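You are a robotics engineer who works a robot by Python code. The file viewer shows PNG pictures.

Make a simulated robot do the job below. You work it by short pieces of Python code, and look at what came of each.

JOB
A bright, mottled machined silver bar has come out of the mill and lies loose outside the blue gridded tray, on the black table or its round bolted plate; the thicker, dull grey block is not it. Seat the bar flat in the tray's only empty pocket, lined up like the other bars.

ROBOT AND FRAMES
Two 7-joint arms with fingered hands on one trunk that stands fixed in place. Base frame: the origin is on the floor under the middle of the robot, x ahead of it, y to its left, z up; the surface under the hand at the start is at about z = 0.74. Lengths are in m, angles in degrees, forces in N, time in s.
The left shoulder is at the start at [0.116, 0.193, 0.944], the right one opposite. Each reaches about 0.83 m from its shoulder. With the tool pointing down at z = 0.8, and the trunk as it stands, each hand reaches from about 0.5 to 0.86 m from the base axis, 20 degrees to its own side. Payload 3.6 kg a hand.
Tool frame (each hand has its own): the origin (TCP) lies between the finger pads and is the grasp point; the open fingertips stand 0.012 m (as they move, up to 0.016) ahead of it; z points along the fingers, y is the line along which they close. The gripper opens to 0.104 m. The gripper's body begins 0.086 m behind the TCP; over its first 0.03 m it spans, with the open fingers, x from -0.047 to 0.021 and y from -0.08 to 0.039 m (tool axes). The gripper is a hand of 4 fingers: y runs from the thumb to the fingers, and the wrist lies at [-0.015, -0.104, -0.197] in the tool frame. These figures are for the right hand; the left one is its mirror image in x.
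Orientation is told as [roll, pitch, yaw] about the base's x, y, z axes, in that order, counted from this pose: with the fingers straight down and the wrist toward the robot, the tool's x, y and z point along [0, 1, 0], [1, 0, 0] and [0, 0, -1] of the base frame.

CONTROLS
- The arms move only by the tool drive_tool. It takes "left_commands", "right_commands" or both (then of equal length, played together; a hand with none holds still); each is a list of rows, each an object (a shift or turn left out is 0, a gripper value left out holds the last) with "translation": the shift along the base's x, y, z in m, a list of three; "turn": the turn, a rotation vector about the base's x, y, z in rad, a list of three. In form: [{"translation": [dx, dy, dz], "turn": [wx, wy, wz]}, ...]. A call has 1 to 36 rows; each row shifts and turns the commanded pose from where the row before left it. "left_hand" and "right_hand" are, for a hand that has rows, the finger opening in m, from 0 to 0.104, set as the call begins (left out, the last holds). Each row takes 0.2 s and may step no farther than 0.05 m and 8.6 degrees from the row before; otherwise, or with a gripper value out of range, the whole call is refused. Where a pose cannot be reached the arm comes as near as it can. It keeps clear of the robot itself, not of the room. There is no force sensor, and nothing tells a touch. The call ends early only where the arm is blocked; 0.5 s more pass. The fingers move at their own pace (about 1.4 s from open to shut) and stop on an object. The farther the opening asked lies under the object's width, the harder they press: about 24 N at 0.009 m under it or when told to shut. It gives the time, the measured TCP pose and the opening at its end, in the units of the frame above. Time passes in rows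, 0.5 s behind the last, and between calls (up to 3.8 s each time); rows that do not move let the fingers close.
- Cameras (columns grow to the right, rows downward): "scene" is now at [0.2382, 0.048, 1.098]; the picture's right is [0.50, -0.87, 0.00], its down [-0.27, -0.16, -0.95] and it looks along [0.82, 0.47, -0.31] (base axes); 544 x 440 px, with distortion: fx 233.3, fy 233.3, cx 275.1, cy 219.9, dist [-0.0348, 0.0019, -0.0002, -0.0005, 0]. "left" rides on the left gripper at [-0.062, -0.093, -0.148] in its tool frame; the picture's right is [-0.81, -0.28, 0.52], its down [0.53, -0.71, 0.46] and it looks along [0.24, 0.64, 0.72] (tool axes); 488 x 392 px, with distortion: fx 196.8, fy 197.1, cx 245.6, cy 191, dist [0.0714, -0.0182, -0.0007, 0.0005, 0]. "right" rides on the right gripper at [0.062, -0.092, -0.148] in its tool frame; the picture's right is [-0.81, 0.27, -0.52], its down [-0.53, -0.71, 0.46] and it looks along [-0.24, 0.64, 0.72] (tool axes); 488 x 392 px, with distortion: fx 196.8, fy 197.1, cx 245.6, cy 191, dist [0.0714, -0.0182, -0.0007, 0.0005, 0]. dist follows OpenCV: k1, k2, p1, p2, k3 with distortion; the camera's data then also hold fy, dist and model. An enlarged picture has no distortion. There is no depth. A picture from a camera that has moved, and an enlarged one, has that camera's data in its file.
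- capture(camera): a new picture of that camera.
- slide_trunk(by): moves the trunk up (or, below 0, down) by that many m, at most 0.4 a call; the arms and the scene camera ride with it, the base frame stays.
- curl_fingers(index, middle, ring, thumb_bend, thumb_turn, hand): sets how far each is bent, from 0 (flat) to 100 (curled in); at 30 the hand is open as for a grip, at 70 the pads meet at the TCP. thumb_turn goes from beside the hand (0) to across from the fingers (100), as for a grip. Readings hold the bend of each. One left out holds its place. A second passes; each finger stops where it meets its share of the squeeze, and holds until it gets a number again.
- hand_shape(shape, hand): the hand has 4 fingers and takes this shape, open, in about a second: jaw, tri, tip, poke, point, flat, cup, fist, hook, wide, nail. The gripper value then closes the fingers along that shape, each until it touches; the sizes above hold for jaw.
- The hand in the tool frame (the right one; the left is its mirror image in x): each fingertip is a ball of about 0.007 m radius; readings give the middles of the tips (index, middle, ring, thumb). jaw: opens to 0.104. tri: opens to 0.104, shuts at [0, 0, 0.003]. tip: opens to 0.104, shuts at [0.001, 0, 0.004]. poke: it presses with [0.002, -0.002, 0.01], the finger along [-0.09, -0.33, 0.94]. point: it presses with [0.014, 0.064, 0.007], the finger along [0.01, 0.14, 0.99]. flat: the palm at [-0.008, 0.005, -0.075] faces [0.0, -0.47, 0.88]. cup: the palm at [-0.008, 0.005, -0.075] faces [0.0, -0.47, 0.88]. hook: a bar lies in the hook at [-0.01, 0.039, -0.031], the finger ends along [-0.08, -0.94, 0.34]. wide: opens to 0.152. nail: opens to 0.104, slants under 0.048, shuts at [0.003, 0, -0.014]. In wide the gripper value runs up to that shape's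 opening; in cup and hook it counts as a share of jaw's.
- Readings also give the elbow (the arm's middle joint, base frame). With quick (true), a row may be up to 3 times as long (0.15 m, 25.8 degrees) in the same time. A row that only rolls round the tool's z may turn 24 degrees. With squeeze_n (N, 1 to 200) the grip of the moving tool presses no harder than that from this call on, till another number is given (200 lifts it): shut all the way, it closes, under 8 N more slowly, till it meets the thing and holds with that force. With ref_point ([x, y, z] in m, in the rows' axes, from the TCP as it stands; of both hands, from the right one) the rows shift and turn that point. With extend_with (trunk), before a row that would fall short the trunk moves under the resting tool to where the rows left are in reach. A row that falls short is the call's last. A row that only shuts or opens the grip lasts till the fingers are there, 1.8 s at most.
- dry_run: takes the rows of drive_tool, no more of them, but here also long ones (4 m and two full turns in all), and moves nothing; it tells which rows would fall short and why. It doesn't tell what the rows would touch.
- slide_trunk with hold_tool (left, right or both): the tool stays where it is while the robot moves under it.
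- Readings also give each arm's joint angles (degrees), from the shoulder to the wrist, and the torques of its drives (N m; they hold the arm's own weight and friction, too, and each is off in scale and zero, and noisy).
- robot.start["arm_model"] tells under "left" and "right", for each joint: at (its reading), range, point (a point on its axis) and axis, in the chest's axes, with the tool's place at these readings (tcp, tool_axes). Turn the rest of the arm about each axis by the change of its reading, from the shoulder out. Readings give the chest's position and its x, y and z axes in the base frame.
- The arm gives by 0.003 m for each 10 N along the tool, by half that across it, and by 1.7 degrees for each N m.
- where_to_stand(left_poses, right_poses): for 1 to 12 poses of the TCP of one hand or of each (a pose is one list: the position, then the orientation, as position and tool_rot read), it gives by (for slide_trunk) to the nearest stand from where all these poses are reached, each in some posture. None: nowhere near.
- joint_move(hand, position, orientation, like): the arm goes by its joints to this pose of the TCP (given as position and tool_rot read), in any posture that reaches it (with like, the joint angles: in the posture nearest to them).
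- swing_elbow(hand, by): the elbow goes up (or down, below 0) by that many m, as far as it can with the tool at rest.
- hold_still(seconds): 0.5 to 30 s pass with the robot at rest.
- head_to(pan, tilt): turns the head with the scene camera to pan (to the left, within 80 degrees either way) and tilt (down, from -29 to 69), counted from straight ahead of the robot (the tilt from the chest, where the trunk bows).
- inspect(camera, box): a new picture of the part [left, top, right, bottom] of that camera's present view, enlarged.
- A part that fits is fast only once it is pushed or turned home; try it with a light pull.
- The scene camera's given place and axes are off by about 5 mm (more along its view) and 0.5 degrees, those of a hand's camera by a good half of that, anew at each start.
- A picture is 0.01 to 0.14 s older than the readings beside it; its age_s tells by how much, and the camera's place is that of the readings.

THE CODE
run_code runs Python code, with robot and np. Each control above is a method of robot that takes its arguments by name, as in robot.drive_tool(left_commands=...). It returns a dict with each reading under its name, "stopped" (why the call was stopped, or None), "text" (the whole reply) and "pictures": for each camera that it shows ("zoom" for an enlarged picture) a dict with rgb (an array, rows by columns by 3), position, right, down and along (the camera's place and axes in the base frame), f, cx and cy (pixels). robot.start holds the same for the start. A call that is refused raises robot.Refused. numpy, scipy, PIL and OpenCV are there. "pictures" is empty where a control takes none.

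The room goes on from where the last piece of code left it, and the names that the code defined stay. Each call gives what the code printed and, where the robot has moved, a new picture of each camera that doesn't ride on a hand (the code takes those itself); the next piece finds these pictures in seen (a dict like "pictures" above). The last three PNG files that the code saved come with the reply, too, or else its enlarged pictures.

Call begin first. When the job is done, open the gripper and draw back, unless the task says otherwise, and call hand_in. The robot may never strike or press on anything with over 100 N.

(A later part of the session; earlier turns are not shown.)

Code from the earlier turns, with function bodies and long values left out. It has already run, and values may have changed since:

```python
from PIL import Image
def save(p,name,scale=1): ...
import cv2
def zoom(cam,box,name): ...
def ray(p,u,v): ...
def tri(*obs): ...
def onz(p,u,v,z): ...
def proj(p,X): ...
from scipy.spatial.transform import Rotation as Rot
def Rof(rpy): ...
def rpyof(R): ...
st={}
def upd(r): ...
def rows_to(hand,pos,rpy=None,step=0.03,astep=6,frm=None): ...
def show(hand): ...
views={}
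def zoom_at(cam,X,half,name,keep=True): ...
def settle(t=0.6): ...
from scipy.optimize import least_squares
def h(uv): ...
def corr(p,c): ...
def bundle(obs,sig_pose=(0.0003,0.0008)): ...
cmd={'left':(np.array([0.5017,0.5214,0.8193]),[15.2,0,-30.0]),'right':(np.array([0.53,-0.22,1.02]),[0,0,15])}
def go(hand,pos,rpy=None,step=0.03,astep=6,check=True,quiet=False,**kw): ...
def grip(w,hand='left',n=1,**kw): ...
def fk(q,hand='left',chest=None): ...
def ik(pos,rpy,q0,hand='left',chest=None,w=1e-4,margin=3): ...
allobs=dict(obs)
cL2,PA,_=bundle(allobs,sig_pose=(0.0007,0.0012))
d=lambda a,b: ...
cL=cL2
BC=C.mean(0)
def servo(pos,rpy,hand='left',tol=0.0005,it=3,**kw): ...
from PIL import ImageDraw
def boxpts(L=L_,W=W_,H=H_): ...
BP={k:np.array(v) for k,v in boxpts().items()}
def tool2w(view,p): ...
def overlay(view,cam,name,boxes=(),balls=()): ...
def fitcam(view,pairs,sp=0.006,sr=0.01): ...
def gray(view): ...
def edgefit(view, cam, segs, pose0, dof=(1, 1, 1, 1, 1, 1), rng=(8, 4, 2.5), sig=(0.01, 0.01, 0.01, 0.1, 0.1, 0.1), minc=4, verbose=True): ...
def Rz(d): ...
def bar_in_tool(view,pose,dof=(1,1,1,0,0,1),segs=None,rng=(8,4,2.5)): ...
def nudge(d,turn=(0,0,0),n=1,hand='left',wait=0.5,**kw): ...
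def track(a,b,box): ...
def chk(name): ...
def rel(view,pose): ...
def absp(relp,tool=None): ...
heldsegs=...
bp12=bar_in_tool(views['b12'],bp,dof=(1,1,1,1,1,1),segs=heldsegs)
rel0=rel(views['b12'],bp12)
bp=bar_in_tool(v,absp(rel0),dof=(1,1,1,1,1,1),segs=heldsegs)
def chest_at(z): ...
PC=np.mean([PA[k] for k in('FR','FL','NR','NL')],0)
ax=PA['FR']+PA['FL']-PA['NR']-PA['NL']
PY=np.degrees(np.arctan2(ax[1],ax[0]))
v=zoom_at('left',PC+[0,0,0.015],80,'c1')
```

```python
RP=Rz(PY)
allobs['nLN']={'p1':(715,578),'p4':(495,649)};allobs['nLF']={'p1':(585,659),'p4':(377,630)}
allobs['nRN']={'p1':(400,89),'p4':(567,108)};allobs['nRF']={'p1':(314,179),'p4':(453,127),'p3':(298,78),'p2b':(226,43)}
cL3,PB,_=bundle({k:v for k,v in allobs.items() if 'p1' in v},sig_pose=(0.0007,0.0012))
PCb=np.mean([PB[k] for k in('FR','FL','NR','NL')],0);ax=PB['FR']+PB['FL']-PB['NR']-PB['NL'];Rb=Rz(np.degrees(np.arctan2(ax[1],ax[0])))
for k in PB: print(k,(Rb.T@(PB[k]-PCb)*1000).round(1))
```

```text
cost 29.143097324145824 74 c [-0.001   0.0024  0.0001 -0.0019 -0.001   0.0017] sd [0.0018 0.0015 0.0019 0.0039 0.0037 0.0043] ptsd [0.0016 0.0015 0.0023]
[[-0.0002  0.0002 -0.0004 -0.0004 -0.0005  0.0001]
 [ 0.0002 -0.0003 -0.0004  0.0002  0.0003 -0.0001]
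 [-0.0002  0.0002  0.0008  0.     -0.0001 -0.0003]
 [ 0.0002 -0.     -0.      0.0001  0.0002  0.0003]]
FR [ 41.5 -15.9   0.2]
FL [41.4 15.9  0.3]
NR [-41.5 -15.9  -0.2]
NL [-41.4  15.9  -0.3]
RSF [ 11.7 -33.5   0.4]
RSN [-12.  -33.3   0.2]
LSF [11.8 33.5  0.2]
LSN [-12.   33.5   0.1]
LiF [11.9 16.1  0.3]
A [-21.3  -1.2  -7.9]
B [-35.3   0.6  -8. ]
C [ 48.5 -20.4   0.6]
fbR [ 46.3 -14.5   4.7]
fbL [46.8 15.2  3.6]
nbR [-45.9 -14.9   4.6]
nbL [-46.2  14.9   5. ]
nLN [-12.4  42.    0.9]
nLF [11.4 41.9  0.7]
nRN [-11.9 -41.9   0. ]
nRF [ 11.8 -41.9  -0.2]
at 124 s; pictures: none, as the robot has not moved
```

```python
BP={k:np.array(v) for k,v in boxpts(0.081,0.0299,0.012).items()}
a_,b_,s_,o_,n_=0.0415,0.01595,0.0119,0.0335,0.0419
pitch=o_+n_
def seg(x0,y0,x1,y1,s0=0.08,s1=0.92,z=0): return ((x0,y0,z),(x1,y1,z),s0,s1)
# tray edges usable in the hand camera
trayH=[seg(-a_,b_,-s_,b_),seg(s_,b_,a_,b_,0.05,0.4),seg(-a_,-b_,-a_,b_),seg(-s_,b_,-s_,o_,0.3,0.9),seg(-s_,o_,s_,o_),seg(s_,o_,s_,b_,0.08,0.6),
       seg(-s_,n_,s_,n_),seg(-s_,n_,-s_,n_+0.013),seg(s_,n_,s_,n_+0.013)]
trayS=[seg(-s_,-o_,s_,-o_),seg(-s_,-o_,-s_,-b_,0.1,0.7),seg(s_,-o_,s_,-b_,0.1,0.4),seg(-s_,-n_,s_,-n_),seg(-s_,-n_,-s_,-n_-0.014),seg(s_,-n_,s_,-n_-0.014),
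       seg(-s_,o_,s_,o_,0.05,0.55),seg(-s_,o_,-s_,b_,0.08,0.8),seg(-s_,n_,s_,n_),seg(-s_,n_,-s_,n_+0.014),seg(s_,n_,s_,n_+0.014)]
for dx,dy in ((-0.0866,0),(0.0866,0),(-0.0866,-pitch),(-0.0866,pitch)):
    for sg in (1,-1):
        if dx>0 and sg>0: continue
        if dy*sg>0: continue
        trayS+= [seg(dx-s_,dy+sg*o_,dx+s_,dy+sg*o_)]
heldH=[(BP['NR'],BP['FR'],0.03,0.38),(BP['NR'],BP['FR'],0.62,0.7),(BP['NL'],BP['FL'],0.03,0.42),(BP['NR'],BP['NL'],0.08,0.92),(BP['NLb'],BP['FLb'],0.03,0.4),(BP['NRb'],BP['NLb'],0.08,0.92),(BP['NL'],BP['NLb'],0.15,0.85),(BP['NR'],BP['NRb'],0.15,0.85)]
heldS=[(BP['NR'],BP['NL'],0.08,0.92),(BP['NRb'],BP['NLb'],0.08,0.92),(BP['NR'],BP['NRb'],0.15,0.85),(BP['NL'],BP['NLb'],0.15,0.85),(BP['NR'],BP['FR'],0.03,0.4),(BP['NL'],BP['FL'],0.03,0.28),(BP['NL'],BP['FL'],0.62,0.95),(BP['NRb'],BP['FRb'],0.03,0.4),(BP['FL'],BP['FR'],0.05,0.35)]
def draw(view,cam,name,items):
    im=Image.fromarray(view['rgb']);im=im.resize((im.width*2,im.height*2),Image.LANCZOS);D=ImageDraw.Draw(im)
    for segs,(t,R),col in items:
        for A,B_,s0,s1 in segs:
            A=np.array(A);B_=np.array(B_);U=(proj(cam,np.array([t+R@(A+s0*(B_-A)),t+R@(A+s1*(B_-A))]))+0.25)*2
            D.line([tuple(U[0]),tuple(U[1])],fill=col,width=1)
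    im.save(name)
def pnp(cam,pose0,pairs,sig=(0.01,0.01)):
    def f(x):
        t=pose0[0]+x[:3];R=Rot.from_rotvec(x[3:]).as_matrix()@pose0[1]
        return np.concatenate([x[:3]/sig[0],x[3:]/sig[1]]+[proj(cam,t+R@np.array(X))[0]-h(uv) for X,uv in pairs])
    s=least_squares(f,np.zeros(6),x_scale=0.001);x=s.x;print('  pnp max',np.abs(s.fun[6:]).max().round(2))
    return pose0[0]+x[:3],Rot.from_rotvec(x[3:]).as_matrix()@pose0[1]
vh=views['c1'];ch=corr(vh,cL)
ph=pnp(ch,(PC,RP),[((-a_,b_,0),(803,354)),((-a_,-b_,0),(708,198)),((a_,b_,0),(413,606)),((-s_,o_,0),(701,555)),((s_,o_,0),(583,627))])
ph=edgefit(vh,ch,trayH,ph,rng=(3,2),sig=(.01,.01,.01,.007,.007,.007));print(ph[0],Rot.from_matrix(ph[1]).as_euler('xyz',degrees=True))
bh=edgefit(vh,ch,heldH,absp(rel0,vh['tool']),rng=(8,4,2));print(bh[0],Rot.from_matrix(bh[1]).as_euler('xyz',degrees=True))
def inframe(p,b): return p[1].T@(b[0]-p[0]),p[1].T@b[1]
def pr(n,b): print(n,'mm',(b[0]*1000).round(2),'deg',Rot.from_matrix(b[1]).as_euler('xyz',degrees=True).round(2))
pr('hand',inframe(ph,bh))
draw(vh,ch,'ovh.png',[(trayH,ph,'red'),(heldH,bh,'lime')])
vs=views['t1']
ps=pnp(vs,(PC,RP),[((-s_,-o_,0),(698,585)),((s_,-o_,0),(741,533)),((-s_,o_,0),(444,511)),((-s_,n_,0),(412,502)),((s_,-n_,0),(775,544)),((-s_,-n_,0),(732,596)),((a_,b_,0),(615,419)),((-0.0866-s_,o_,0),(242,712)),((-0.0866-s_,-o_,0),(516,803))])
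ps=edgefit(vs,vs,trayS,ps,rng=(3,2),sig=(.01,.01,.01,.007,.007,.007));print(ps[0],Rot.from_matrix(ps[1]).as_euler('xyz',degrees=True))
b=inframe(ph,bh);bs0=(ps[0]+ps[1]@b[0],ps[1]@b[1])
draw(vs,vs,'ovs.png',[(trayS,ps,'red'),(heldS,bs0,'lime')])
```

```text
pnp max 0.9
  n 107 medres px 0.1
[0.54   0.5029 0.7648] [ 0.8424 -0.5857 22.8846]
  n 116 medres px 0.07
[0.5395 0.5056 0.8177] [ 0.3519 -0.3761 22.4705]
hand mm [ 1.13  3.41 52.86] deg [-0.49  0.2  -0.42]
  pnp max 1.18
  n 99 medres px 0.09
[0.5435 0.4928 0.763 ] [-0.4332 -0.3474 22.4753]
at 124 s; pictures: ovh.png, ovs.png
```

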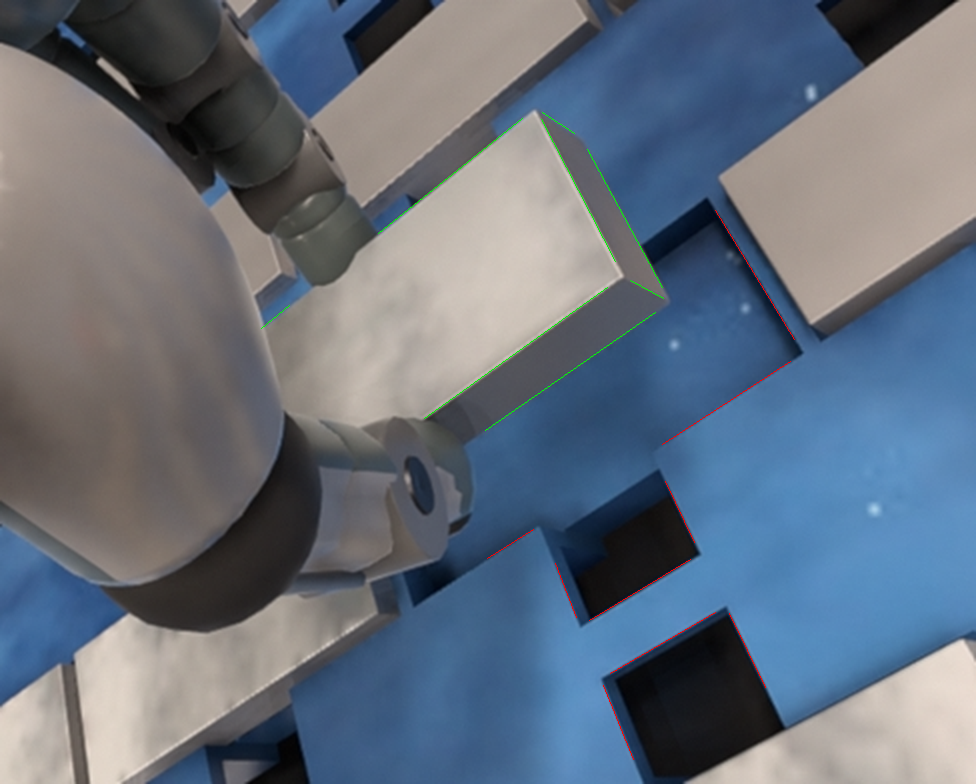

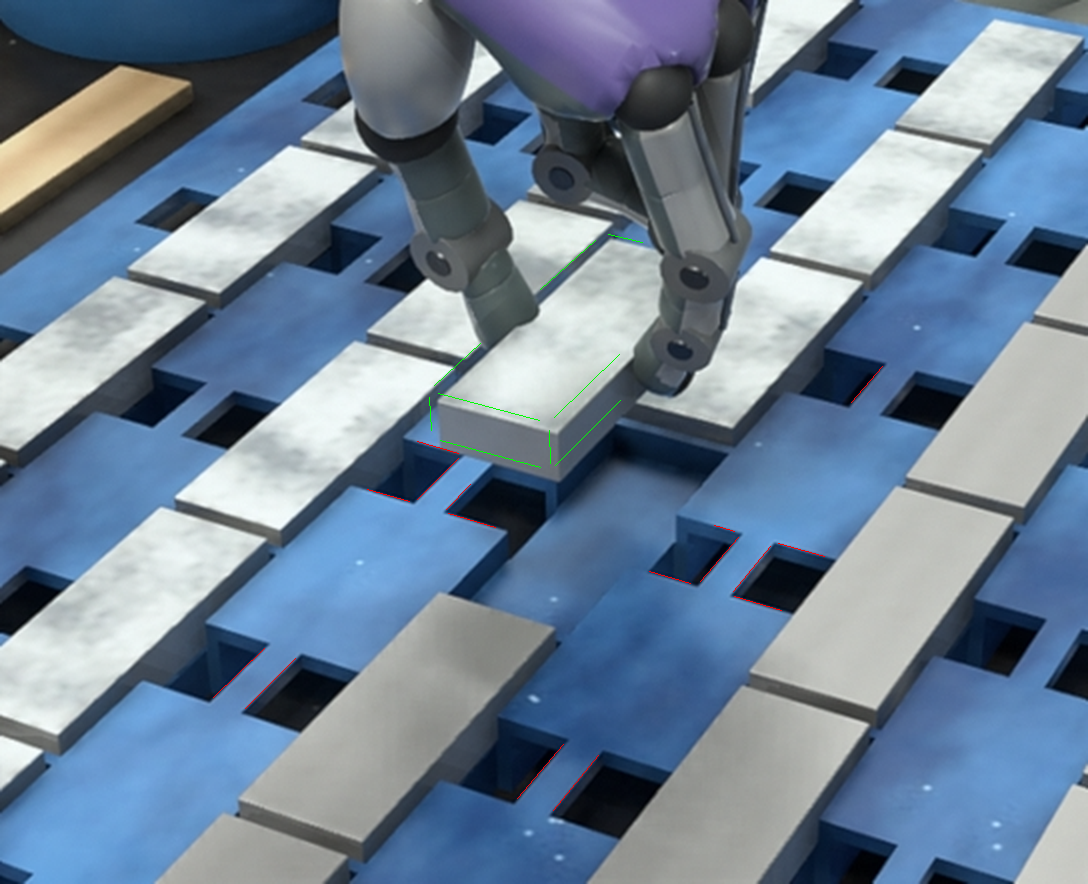

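```python
M={'ph':ph,'ps':ps,'relb':rel(vh,bh),'lam':1.0}
def measure(tag,vh=None,vs=None,segH=None,segS=None,tH=None,tS=None,rs=(6,3,2),rh=(6,3,2)):
    if vh is None:
        vh=zoom_at('left',absp(M['relb'])[0]+RP@[-0.012,0.008,-0.012],72,'c'+tag)
        vs=zoom_at('scene',PC+[0,0,0.01],45,'t'+tag)
    ch=corr(vh,cL)
    ph=edgefit(vh,ch,tH or trayH,(M['ph'][0],RP),rng=(12,5,2),sig=(.01,.01,.01,.004,.004,.007),verbose=False)
    bh=edgefit(vh,ch,segH or heldH,absp(M['relb'],vh['tool']),rng=rh,verbose=False)
    ps=edgefit(vs,vs,tS or trayS,M['ps'],rng=(5,2),sig=(.01,.01,.01,.007,.007,.007),verbose=False)
    b=inframe(ph,bh);Ch=ph[1].T@(ch['position']-ph[0]);Cs=ps[1].T@(vs['position']-ps[0])
    b0=Ch+M['lam']*(b[0]-Ch)
    bs=edgefit(vs,vs,segS or heldS,(ps[0]+ps[1]@b0,ps[1]@b[1]),rng=rs,sig=(.004,.004,.004,.01,.01,.01),verbose=False)
    b2=inframe(ps,bs)
    # intersect the two rays through the middle of the near end
    out=[]
    for loc in (np.array([-0.03,0,-0.004]),):
        A=np.zeros((3,3));y=np.zeros(3);Ms=[]
        for o,X in ((Ch,b[0]+b[1]@loc),(Cs,b2[0]+b2[1]@loc)):
            d=(X-o)/np.linalg.norm(X-o);Mx=np.eye(3)-np.outer(d,d);A+=Mx;y+=Mx@o;Ms.append((Mx,o))
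        X=np.linalg.solve(A,y);gap=2*np.linalg.norm(Ms[0][0]@(X-Ms[0][1]))
    Rm=Rot.from_matrix([b[1],b2[1]]).mean().as_matrix()
    res=(X-Rm@loc,Rm)
    pr('hand ',b);pr('scene',b2);pr('BOTH ',res);print('  ray gap mm',round(gap*1000,2),'bottom over rim mm',round(res[0][2]*1000-12,1))
    M.update(ph=ph,ps=ps,relb=rel(vh,bh),lam=np.linalg.norm(res[0]-Ch)/np.linalg.norm(b[0]-Ch),res=res)
    draw(vh,ch,'ovh.png',[(tH or trayH,ph,'red'),(segH or heldH,bh,'lime')]);draw(vs,vs,'ovs.png',[(tS or trayS,ps,'red'),(segS or heldS,bs,'lime')])
    return res
res=measure('1',vh,vs,rs=(9,4,2));print(M['lam'])
d=RP@np.array([-res[0][0],-res[0][1],0.024-res[0][2]])
nudge(d,turn=(0,0,-Rot.from_matrix(res[1]).as_euler('xyz',degrees=True)[2]),n=5,wait=1)
res=measure('2')
```

```text
hand  mm [ 1.07  3.43 52.87] deg [-0.51  0.12 -0.4 ]
scene mm [-3.37 -0.95 54.4 ] deg [-0.86 -0.32 -0.13]
BOTH  mm [ 1.92  1.92 50.59] deg [-0.69 -0.1  -0.27]
  ray gap mm 0.21 bottom over rim mm 38.6
1.0157824530155566
cmd [0.5388 0.5003 0.7834] meas [0.5392, 0.5005, 0.7847] [10.0, -0.1, -67.1] tq [10.67, 4.48, 7.59, 0.23, 0.67, 0.14] tips [0.0003, 0.0183, 0.0029] [0.0003, -0.0212, 0.0017]
hand  mm [-1.32  1.72 25.97] deg [0.01 0.37 0.09]
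scene mm [-4.51 -1.8  26.76] deg [-0.89 -0.4   0.36]
BOTH  mm [-0.5   0.23 23.65] deg [-0.44 -0.02  0.22]
  ray gap mm 0.38 bottom over rim mm 11.6
at 126 s; pictures: scene, t2.png, ovh.png, ovs.png
```

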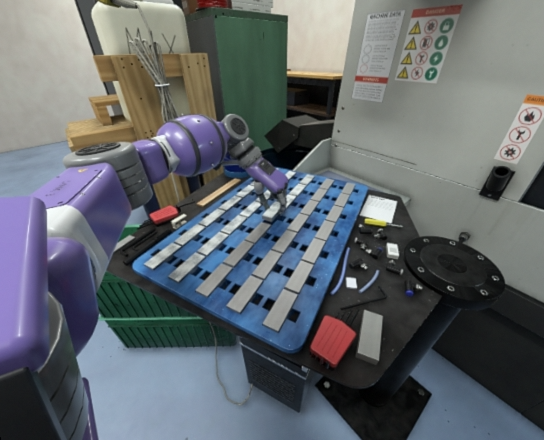

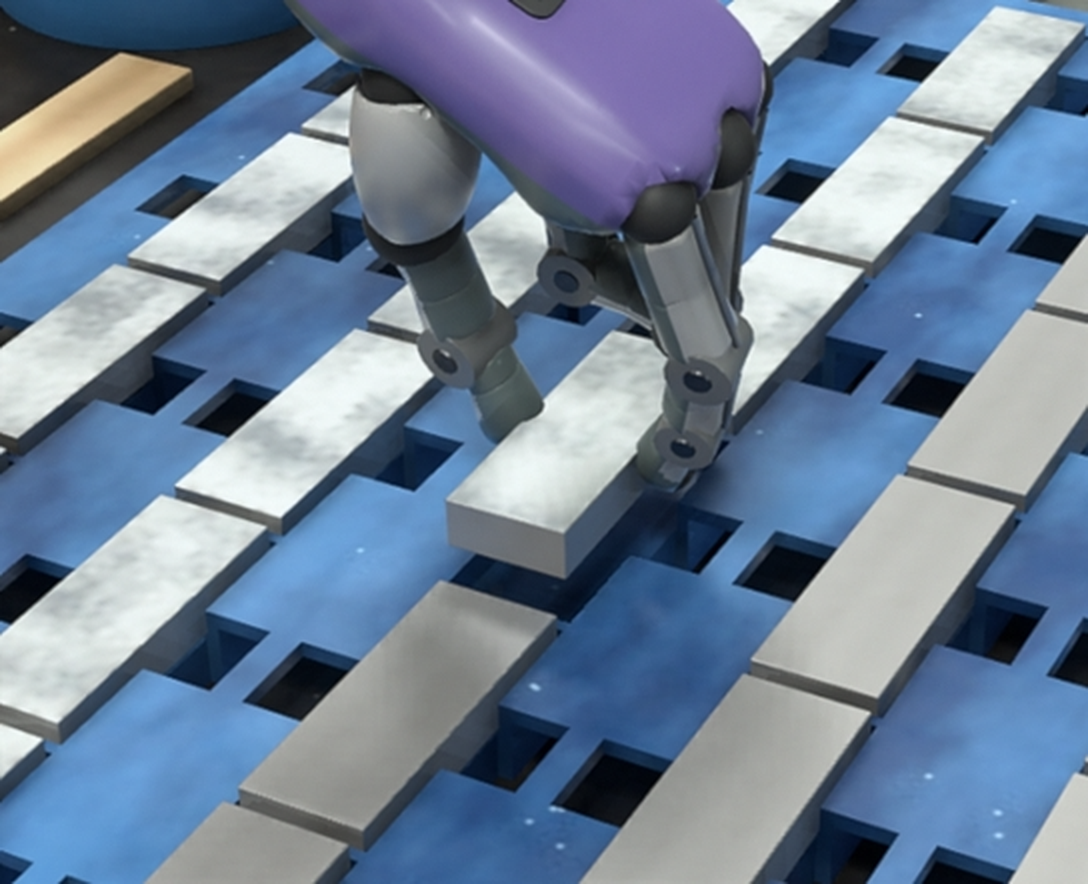

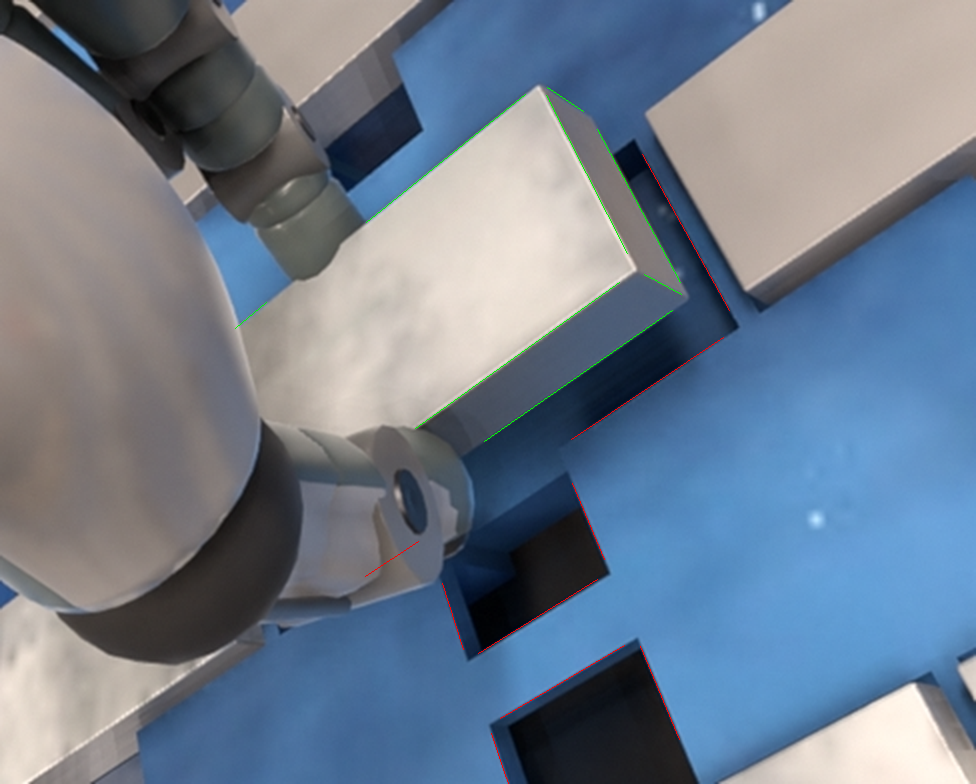

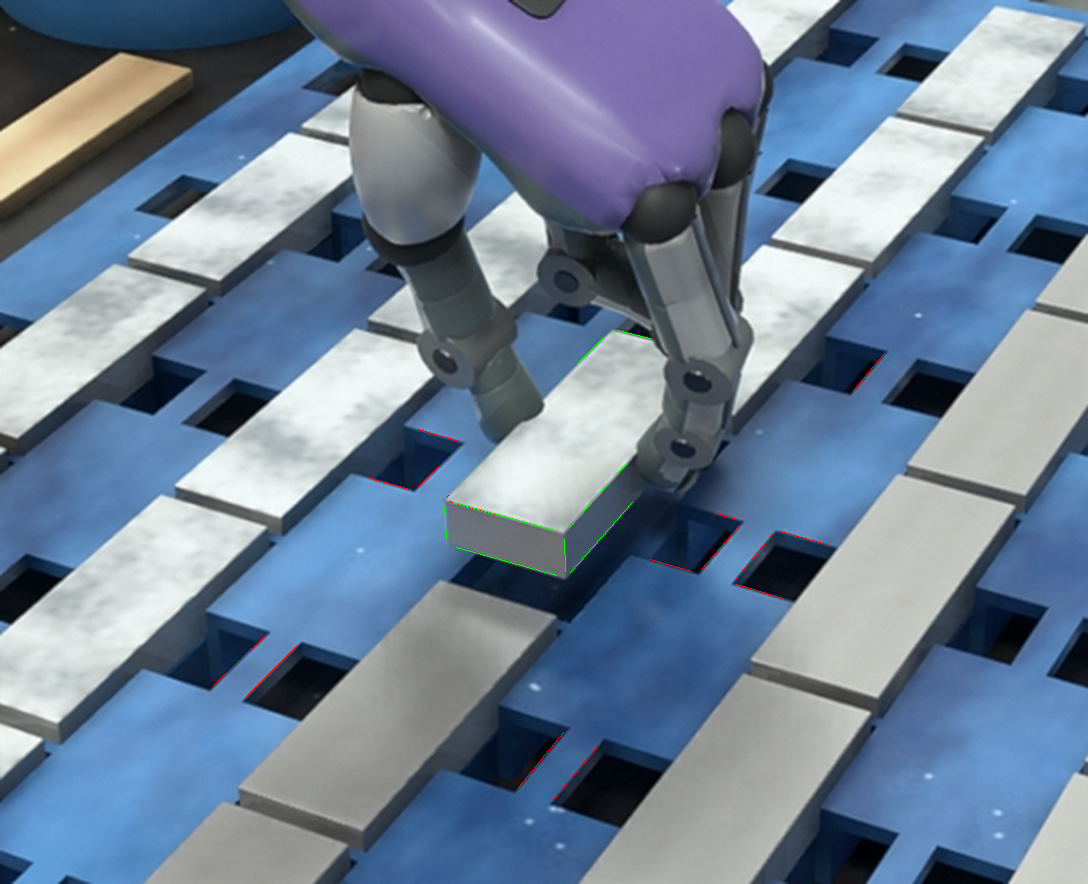

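```python
trayH=[s for i,s in enumerate(trayH) if i not in (1,)]
trayS=[s for i,s in enumerate(trayS) if i not in (2,6,7)]
def corrmove(res,zb,x=-0.0003,y=0,n=3,yaw=True):
    d=RP@np.array([x-res[0][0],y-res[0][1],zb+0.012-res[0][2]])
    nudge(d,turn=(0,0,-Rot.from_matrix(res[1]).as_euler('xyz',degrees=True)[2] if yaw else 0),n=n,wait=1)
corrmove(res,0.0028,n=4)
res=measure('3')
save(views['c3'],'c3.png',2)
```

```text
cmd [0.5391 0.5002 0.7746] meas [0.5394, 0.5021, 0.777] [10.0, -0.1, -67.1] tq [10.61, 5.0, 7.61, 0.2, 0.64, 0.14] tips [0.0003, 0.0183, 0.0029] [0.0003, -0.0212, 0.0017]
hand  mm [ 0.84  0.22 13.59] deg [-0.74 -3.51 -0.82]
scene mm [18.38  9.1  -0.52] deg [-1.   -6.54 -0.7 ]
BOTH  mm [ 1.32 -0.8  12.87] deg [-0.87 -5.03 -0.76]
  ray gap mm 0.13 bottom over rim mm 0.9
at 128 s; pictures: scene, ovh.png, ovs.png, c3.png
```

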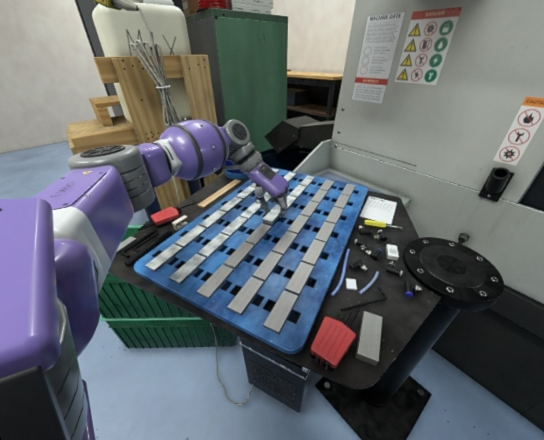

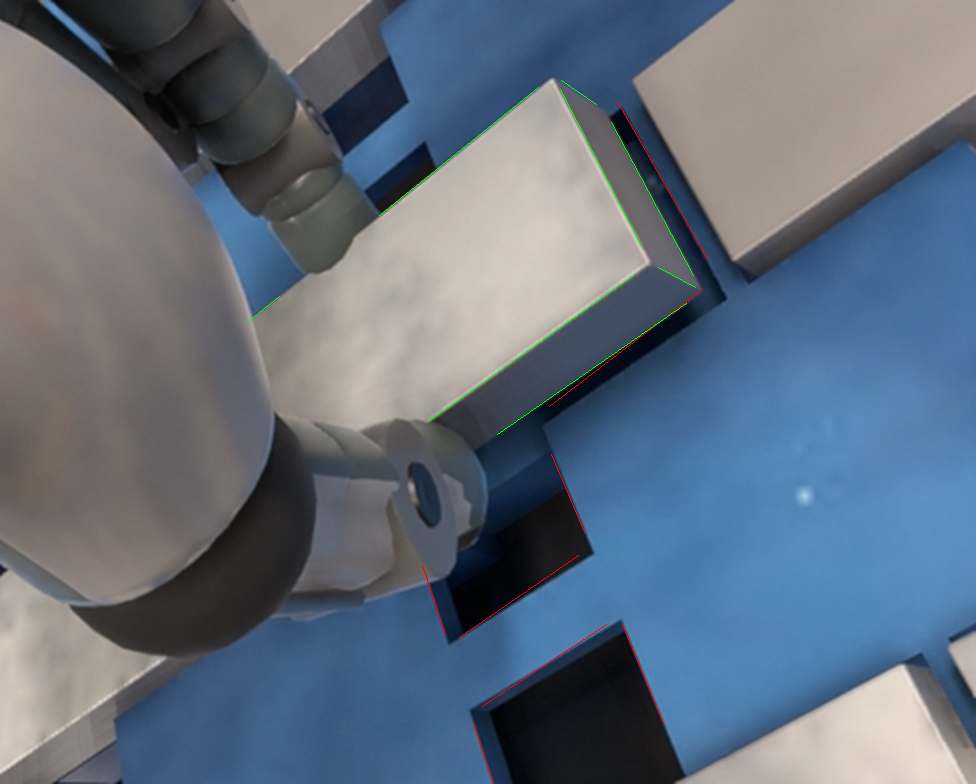

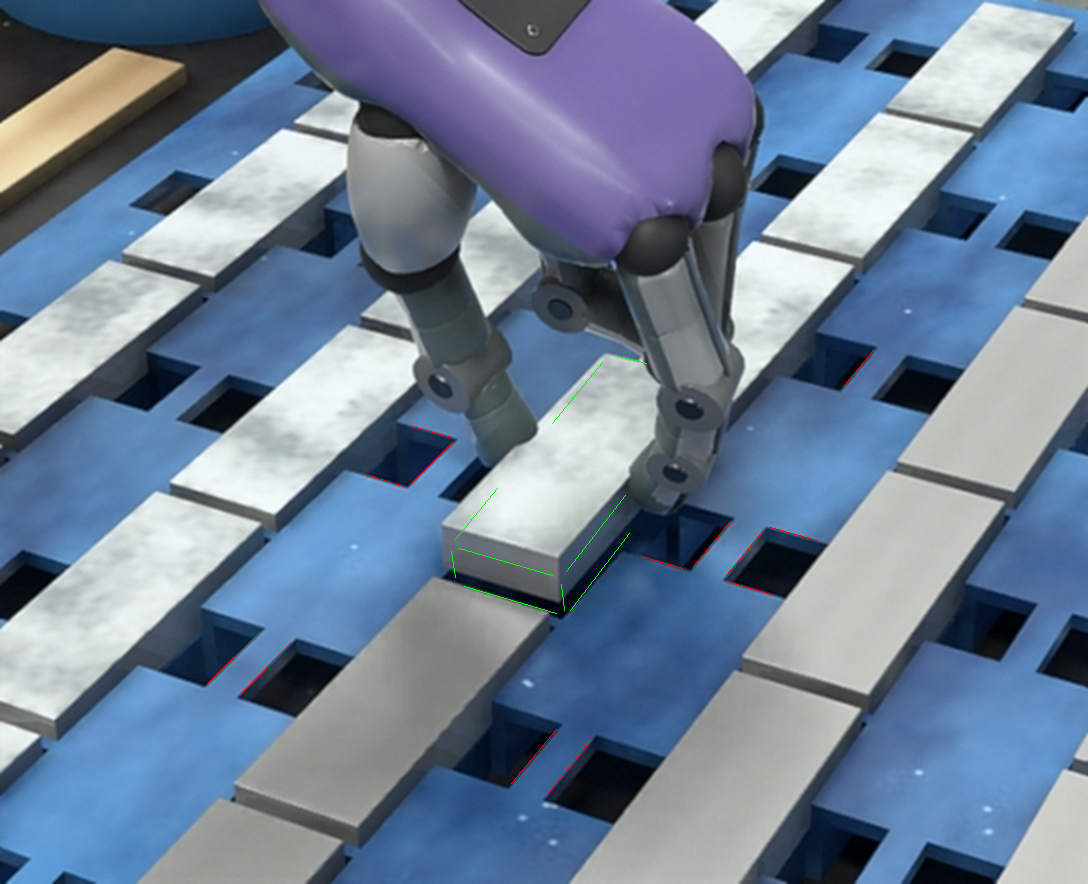

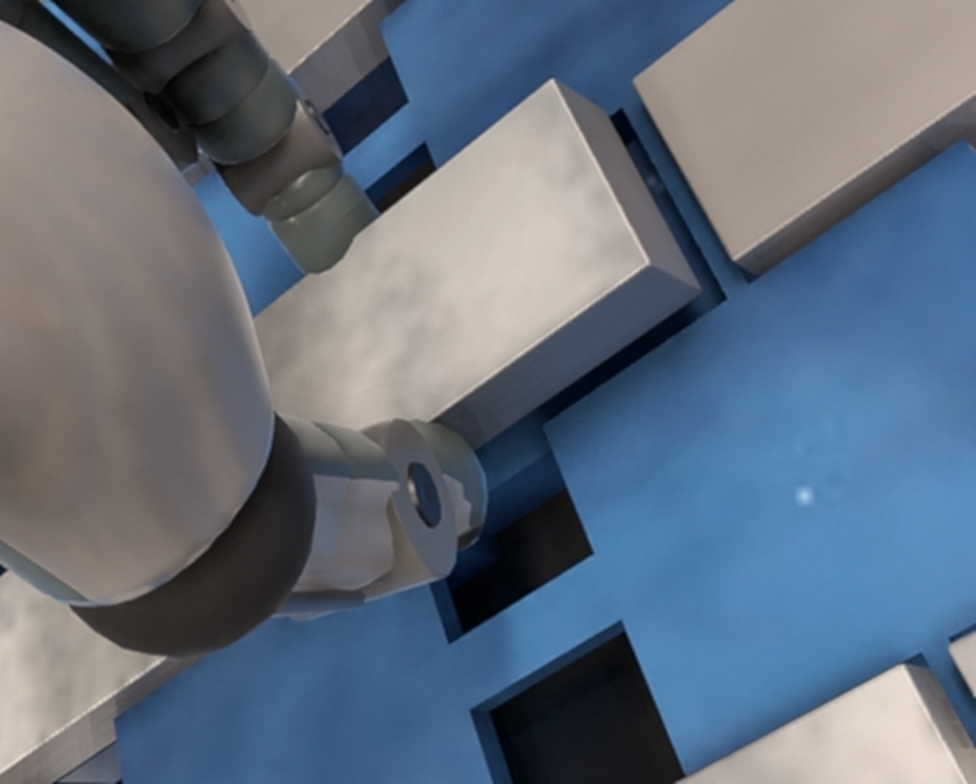

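```python
trayH=trayH[:1]+[seg(-a_,-b_,-a_,b_,0.3,0.92),seg(-s_,b_,-s_,o_,0.45,0.9),seg(-s_,o_,s_,o_),seg(s_,o_,s_,b_,0.08,0.4),seg(-s_,n_,s_,n_),seg(-s_,n_,-s_,n_+0.013),seg(s_,n_,s_,n_+0.008),
   seg(-s_,-o_,s_,-o_,0.08,0.5),seg(-s_,-n_,s_,-n_,0.08,0.7),seg(-s_,-n_,-s_,-n_-0.012)]
def measure(tag,vh=None,vs=None,hp=None,sp=None,segH=None,segS=None,tH=None,tS=None):
    if vh is None:
        vh=zoom_at('left',absp(M['relb'])[0]+RP@[-0.012,0.008,-0.012],72,'c'+tag)
        vs=zoom_at('scene',PC+[0,0,0.01],45,'t'+tag)
    ch=corr(vh,cL);tH=tH or trayH;tS=tS or trayS;segH=segH or heldH;segS=segS or heldS
    # coarse start: match a patch round the left slots against the last view
    if hp is None:
        v0,c0,p0=M['lastH'];hp=[]
        for X in ((-s_,o_,0),(s_,o_,0),(-s_,n_,0),(s_,n_,0),(-s_,-n_,0)):
            u=proj(c0,p0[0]+p0[1]@np.array(X))[0];ui=np.round(u).astype(int)
            un=proj(ch,p0[0]+p0[1]@np.array(X))[0];uj=np.round(un).astype(int)
            T=gray(v0)[ui[1]-9:ui[1]+10,ui[0]-9:ui[0]+10];S=gray(vh)[uj[1]-24:uj[1]+25,uj[0]-24:uj[0]+25]
            m=cv2.matchTemplate(S,T,cv2.TM_SQDIFF);j,i=np.unravel_index(np.argmin(m),m.shape)
            hp.append((X,(uj+[i-15,j-15]+(u-ui)+0.25)*2))
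    ph=pnp(ch,(M['ph'][0],RP),hp,sig=(0.005,0.004))
    ph=edgefit(vh,ch,tH,ph,rng=(2.5,2),sig=(.01,.01,.01,.004,.004,.007),verbose=False)
    bh=edgefit(vh,ch,segH,absp(M['relb'],vh['tool']),rng=(6,3,2),verbose=False)
    ps=edgefit(vs,vs,tS,M['ps'],rng=(5,2),sig=(.01,.01,.01,.007,.007,.007),verbose=False)
    b=inframe(ph,bh);Ch=ph[1].T@(ch['position']-ph[0]);Cs=ps[1].T@(vs['position']-ps[0])
    b0=Ch+M['lam']*(b[0]-Ch);bs=(ps[0]+ps[1]@b0,ps[1]@b[1])
    if sp: bs=pnp(vs,bs,sp,sig=(0.004,0.005))
    bs=edgefit(vs,vs,segS,bs,rng=(2.5,2),sig=(.002,.002,.002,.005,.005,.005),verbose=False)
    b2=inframe(ps,bs);loc=np.array([-0.03,0,-0.004])
    A=np.zeros((3,3));y=np.zeros(3);Ms=[]
    for o,X in ((Ch,b[0]+b[1]@loc),(Cs,b2[0]+b2[1]@loc)):
        d=(X-o)/np.linalg.norm(X-o);Mx=np.eye(3)-np.outer(d,d);A+=Mx;y+=Mx@o;Ms.append((Mx,o))
    X=np.linalg.solve(A,y);gap=2*np.linalg.norm(Ms[0][0]@(X-Ms[0][1]))
    Rm=Rot.from_matrix([b[1],b2[1]]).mean().as_matrix();res=(X-Rm@loc,Rm)
    pr('hand ',b);pr('scene',b2);pr('BOTH ',res);lam=np.linalg.norm(res[0]-Ch)/np.linalg.norm(b[0]-Ch)
    print('  ray gap mm',round(gap*1000,2),'bottom over rim mm',round(res[0][2]*1000-12,1),'lam',round(lam,4))
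    M.update(ph=ph,ps=ps,relb=rel(vh,bh),res=res,lastH=(vh,ch,ph),lam=float(np.clip(lam,1.008,1.02)))
    draw(vh,ch,'ovh.png',[(tH,ph,'red'),(segH,bh,'lime')]);draw(vs,vs,'ovs.png',[(tS,ps,'red'),(segS,bs,'lime')])
    return res
M['ph']=(PC,RP);M['lam']=1.015
hp=[((-a_,b_,0),(726,300)),((-a_,-b_,0),(621,108)),((-s_,o_,0),(594,553)),((s_,o_,0),(450,644)),((-s_,n_,0),(623,621)),((s_,n_,0),(471,710)),((-s_,-o_,0),(426,143))]
sp=[(BP['NL'],(442,527)),(BP['NR'],(558,558)),(BP['NRb'],(559,602)),(BP['NLb'],(442,570))]
res=measure('3',views['c3'],views['t3'],hp,sp)
```

```text
pnp max 0.59
  pnp max 1.08
hand  mm [-0.46  1.72 17.76] deg [0.58 0.23 0.28]
scene mm [-4.26 -1.85 19.37] deg [-0.75 -0.25  0.37]
BOTH  mm [ 0.23  0.51 15.81] deg [-0.08 -0.01  0.32]
  ray gap mm 0.31 bottom over rim mm 3.8 lam 1.0132
at 128 s; pictures: ovh.png, ovs.png
```

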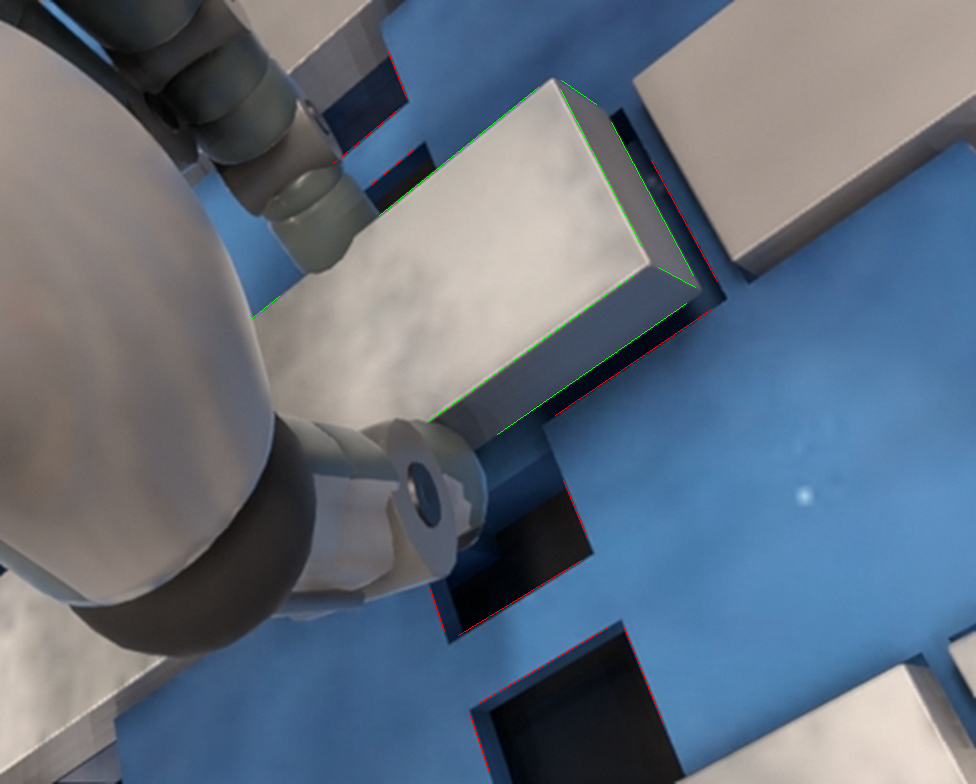

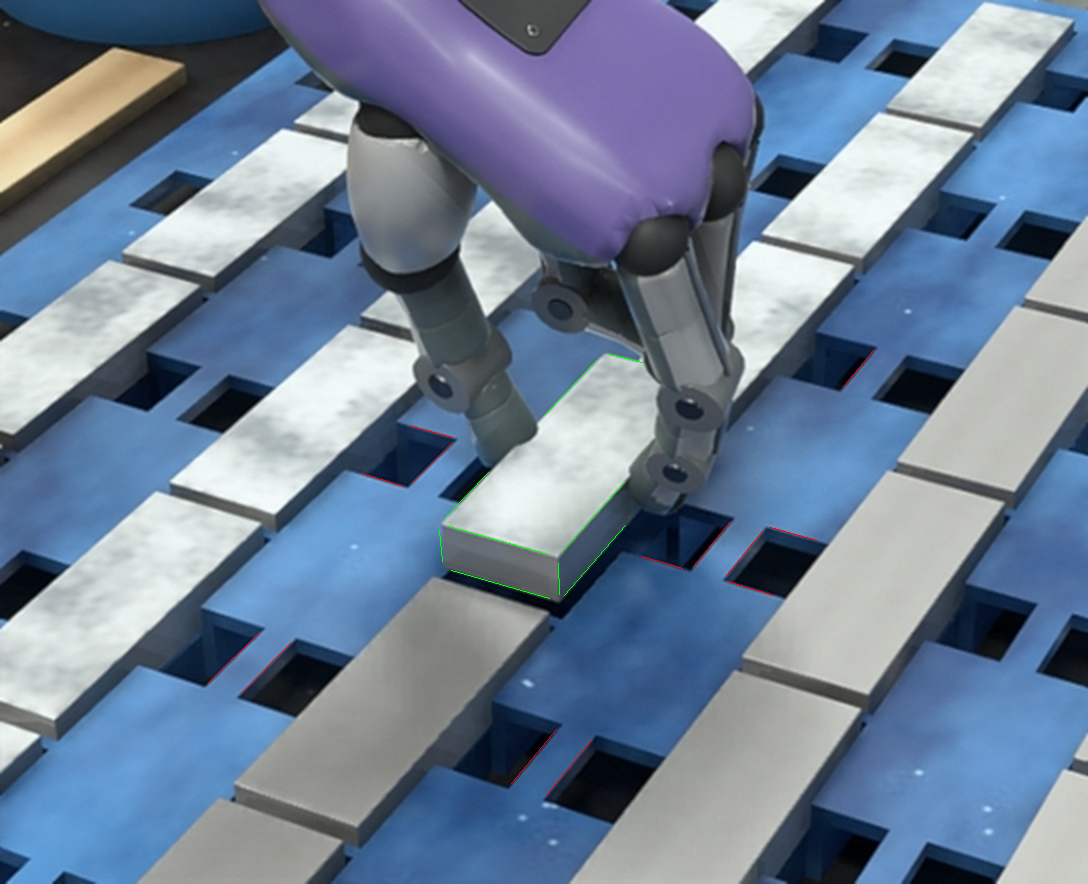

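```python
corrmove(res,0.001,x=-0.0002,n=3)
res=measure('4')
```

```text
cmd [0.5389 0.4996 0.7717] meas [0.5393, 0.5006, 0.7744] [10.1, -0.1, -67.6] tq [10.75, 4.95, 7.59, 0.14, 0.67, 0.11] tips [0.0003, 0.0183, 0.0029] [0.0003, -0.0212, 0.0017]
  pnp max 0.53
hand  mm [-1.24  1.34 15.58] deg [ 0.57  0.19 -0.25]
scene mm [-4.98 -2.19 17.28] deg [-1.07 -0.34 -0.14]
BOTH  mm [-0.55  0.15 13.69] deg [-0.25 -0.08 -0.2 ]
  ray gap mm 0.23 bottom over rim mm 1.7 lam 1.0129
at 130 s; pictures: scene, t4.png, ovh.png, ovs.png
```

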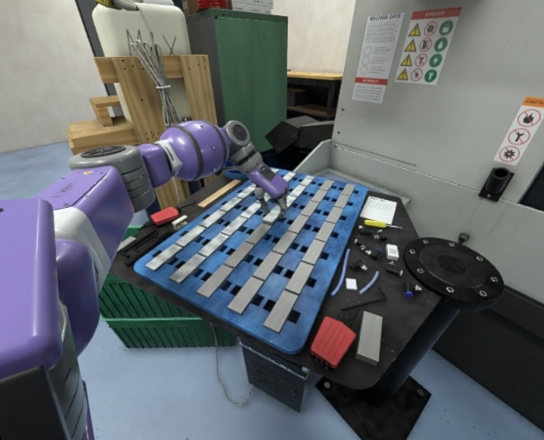

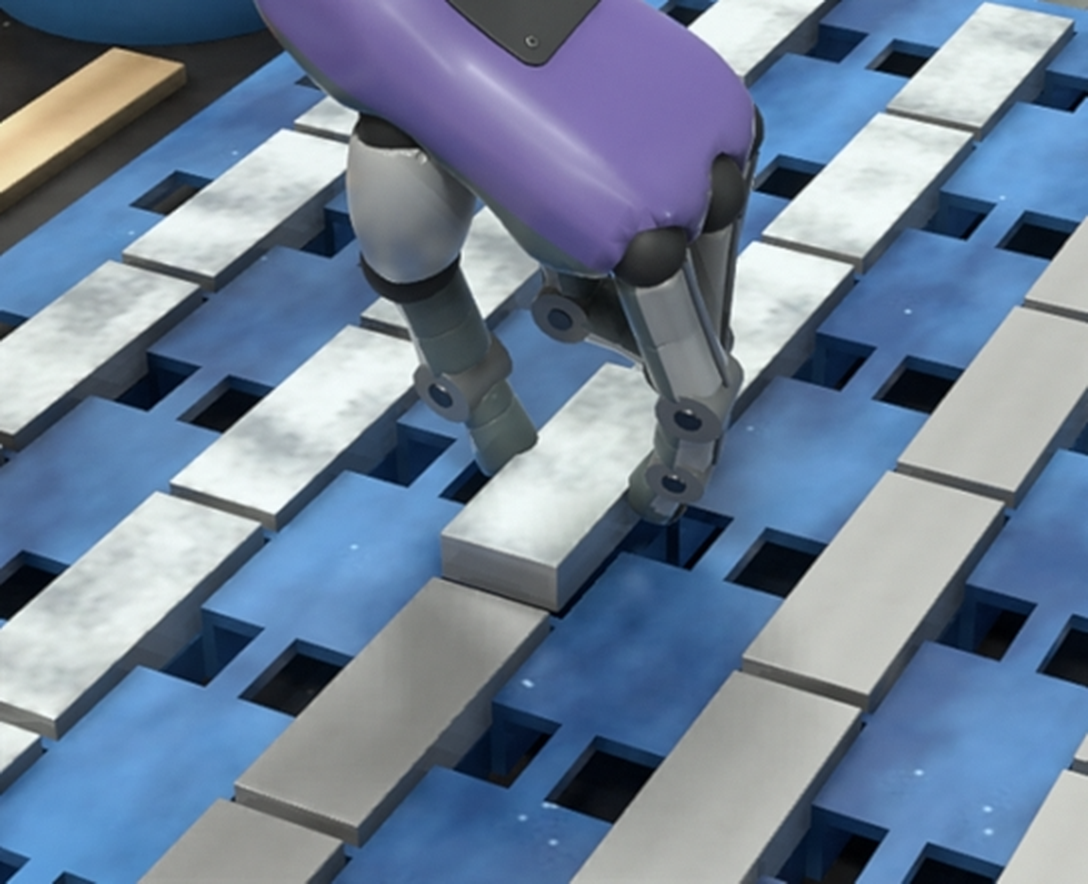

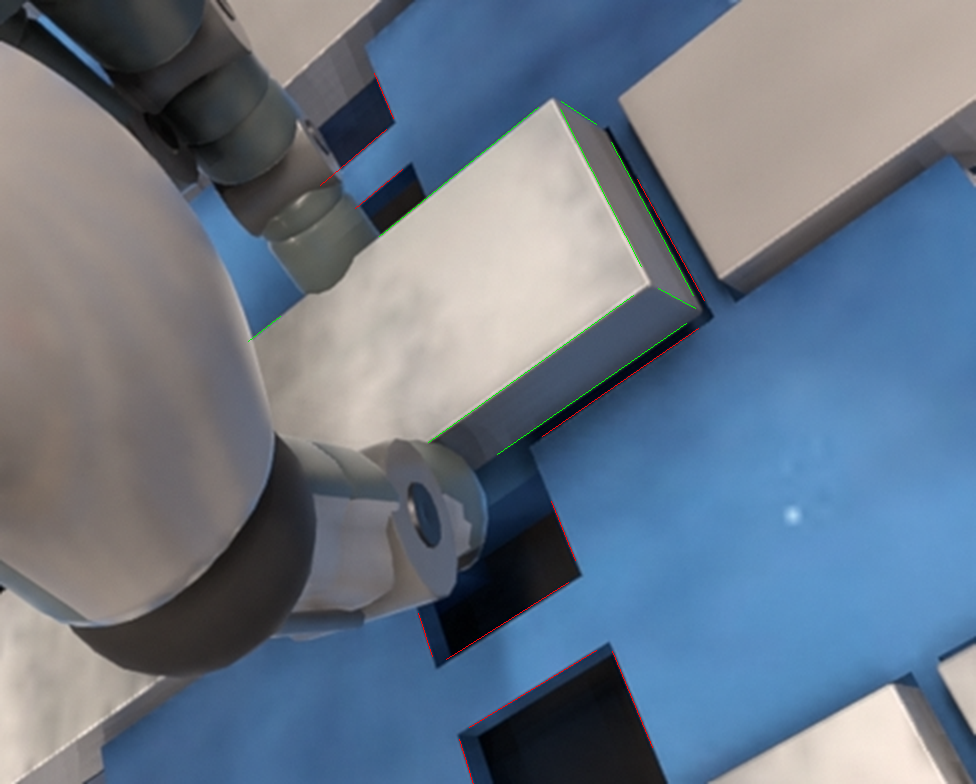

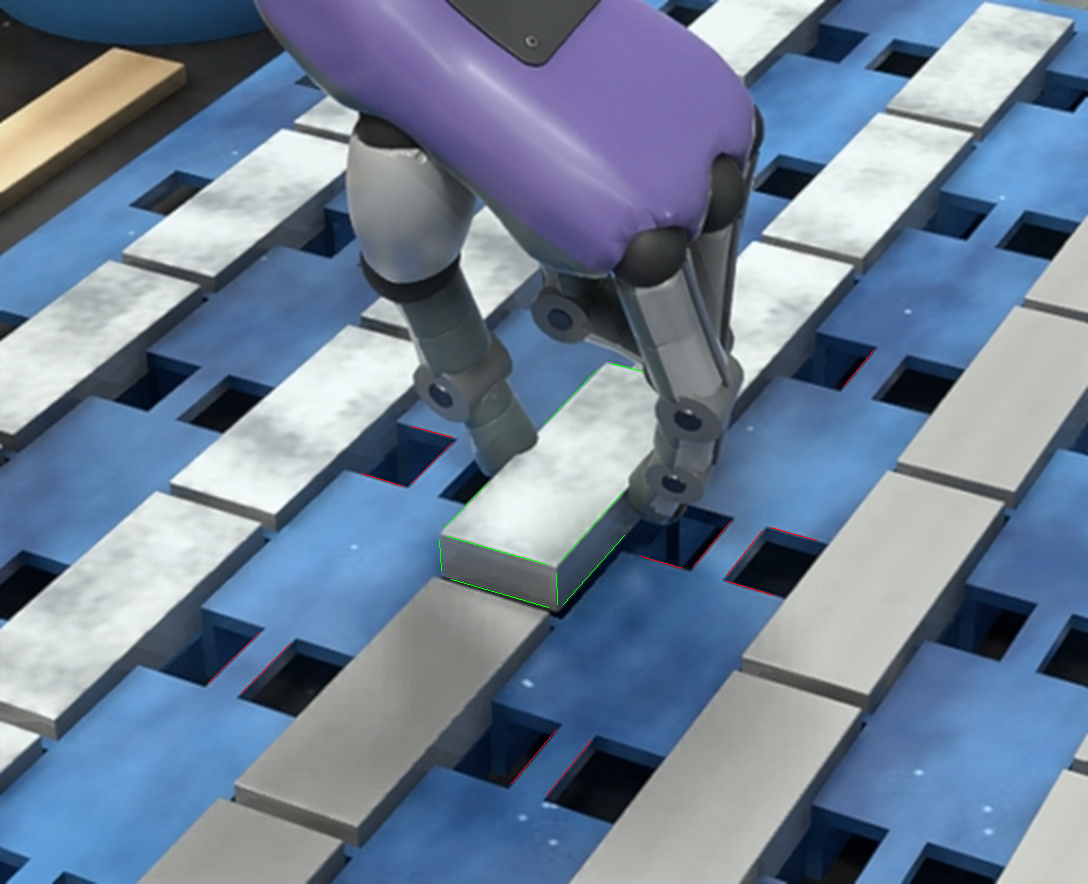

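```python
nudge(RP@np.array([0.0002,-0.0001,-0.0045]),n=4,wait=0.8)
topH=[s for i,s in enumerate(heldH) if i in(0,1,2,3)]+[(BP['NL'],BP['NLb'],0.1,0.45),(BP['NR'],BP['NRb'],0.1,0.45)]
topS=[s for i,s in enumerate(heldS) if i in(0,4,5,6,8)]+[(BP['NR'],BP['NRb'],0.1,0.4)]
trayH2=[s for i,s in enumerate(trayH) if i not in(8,)]
trayH2[7]=trayH[8] if False else trayH2[7]
res=measure('5',segH=topH,segS=topS,tH=trayH2)
```

```text
cmd [0.5391 0.4996 0.7672] meas [0.5398, 0.4991, 0.7697] [10.1, -0.1, -67.6] tq [10.72, 5.06, 7.6, 0.2, 0.69, 0.12] tips [0.0003, 0.0183, 0.0029] [0.0003, -0.0212, 0.0017]
  pnp max 0.66
hand  mm [-1.09  0.51 10.86] deg [ 0.7  -0.46  0.43]
scene mm [-0.76 -1.04  8.93] deg [-0.3  -0.55  0.05]
BOTH  mm [-0.37 -0.88  8.75] deg [ 0.2  -0.5   0.24]
  ray gap mm 0.29 bottom over rim mm -3.2 lam 1.0144
at 132 s; pictures: scene, t5.png, ovh.png, ovs.png
```

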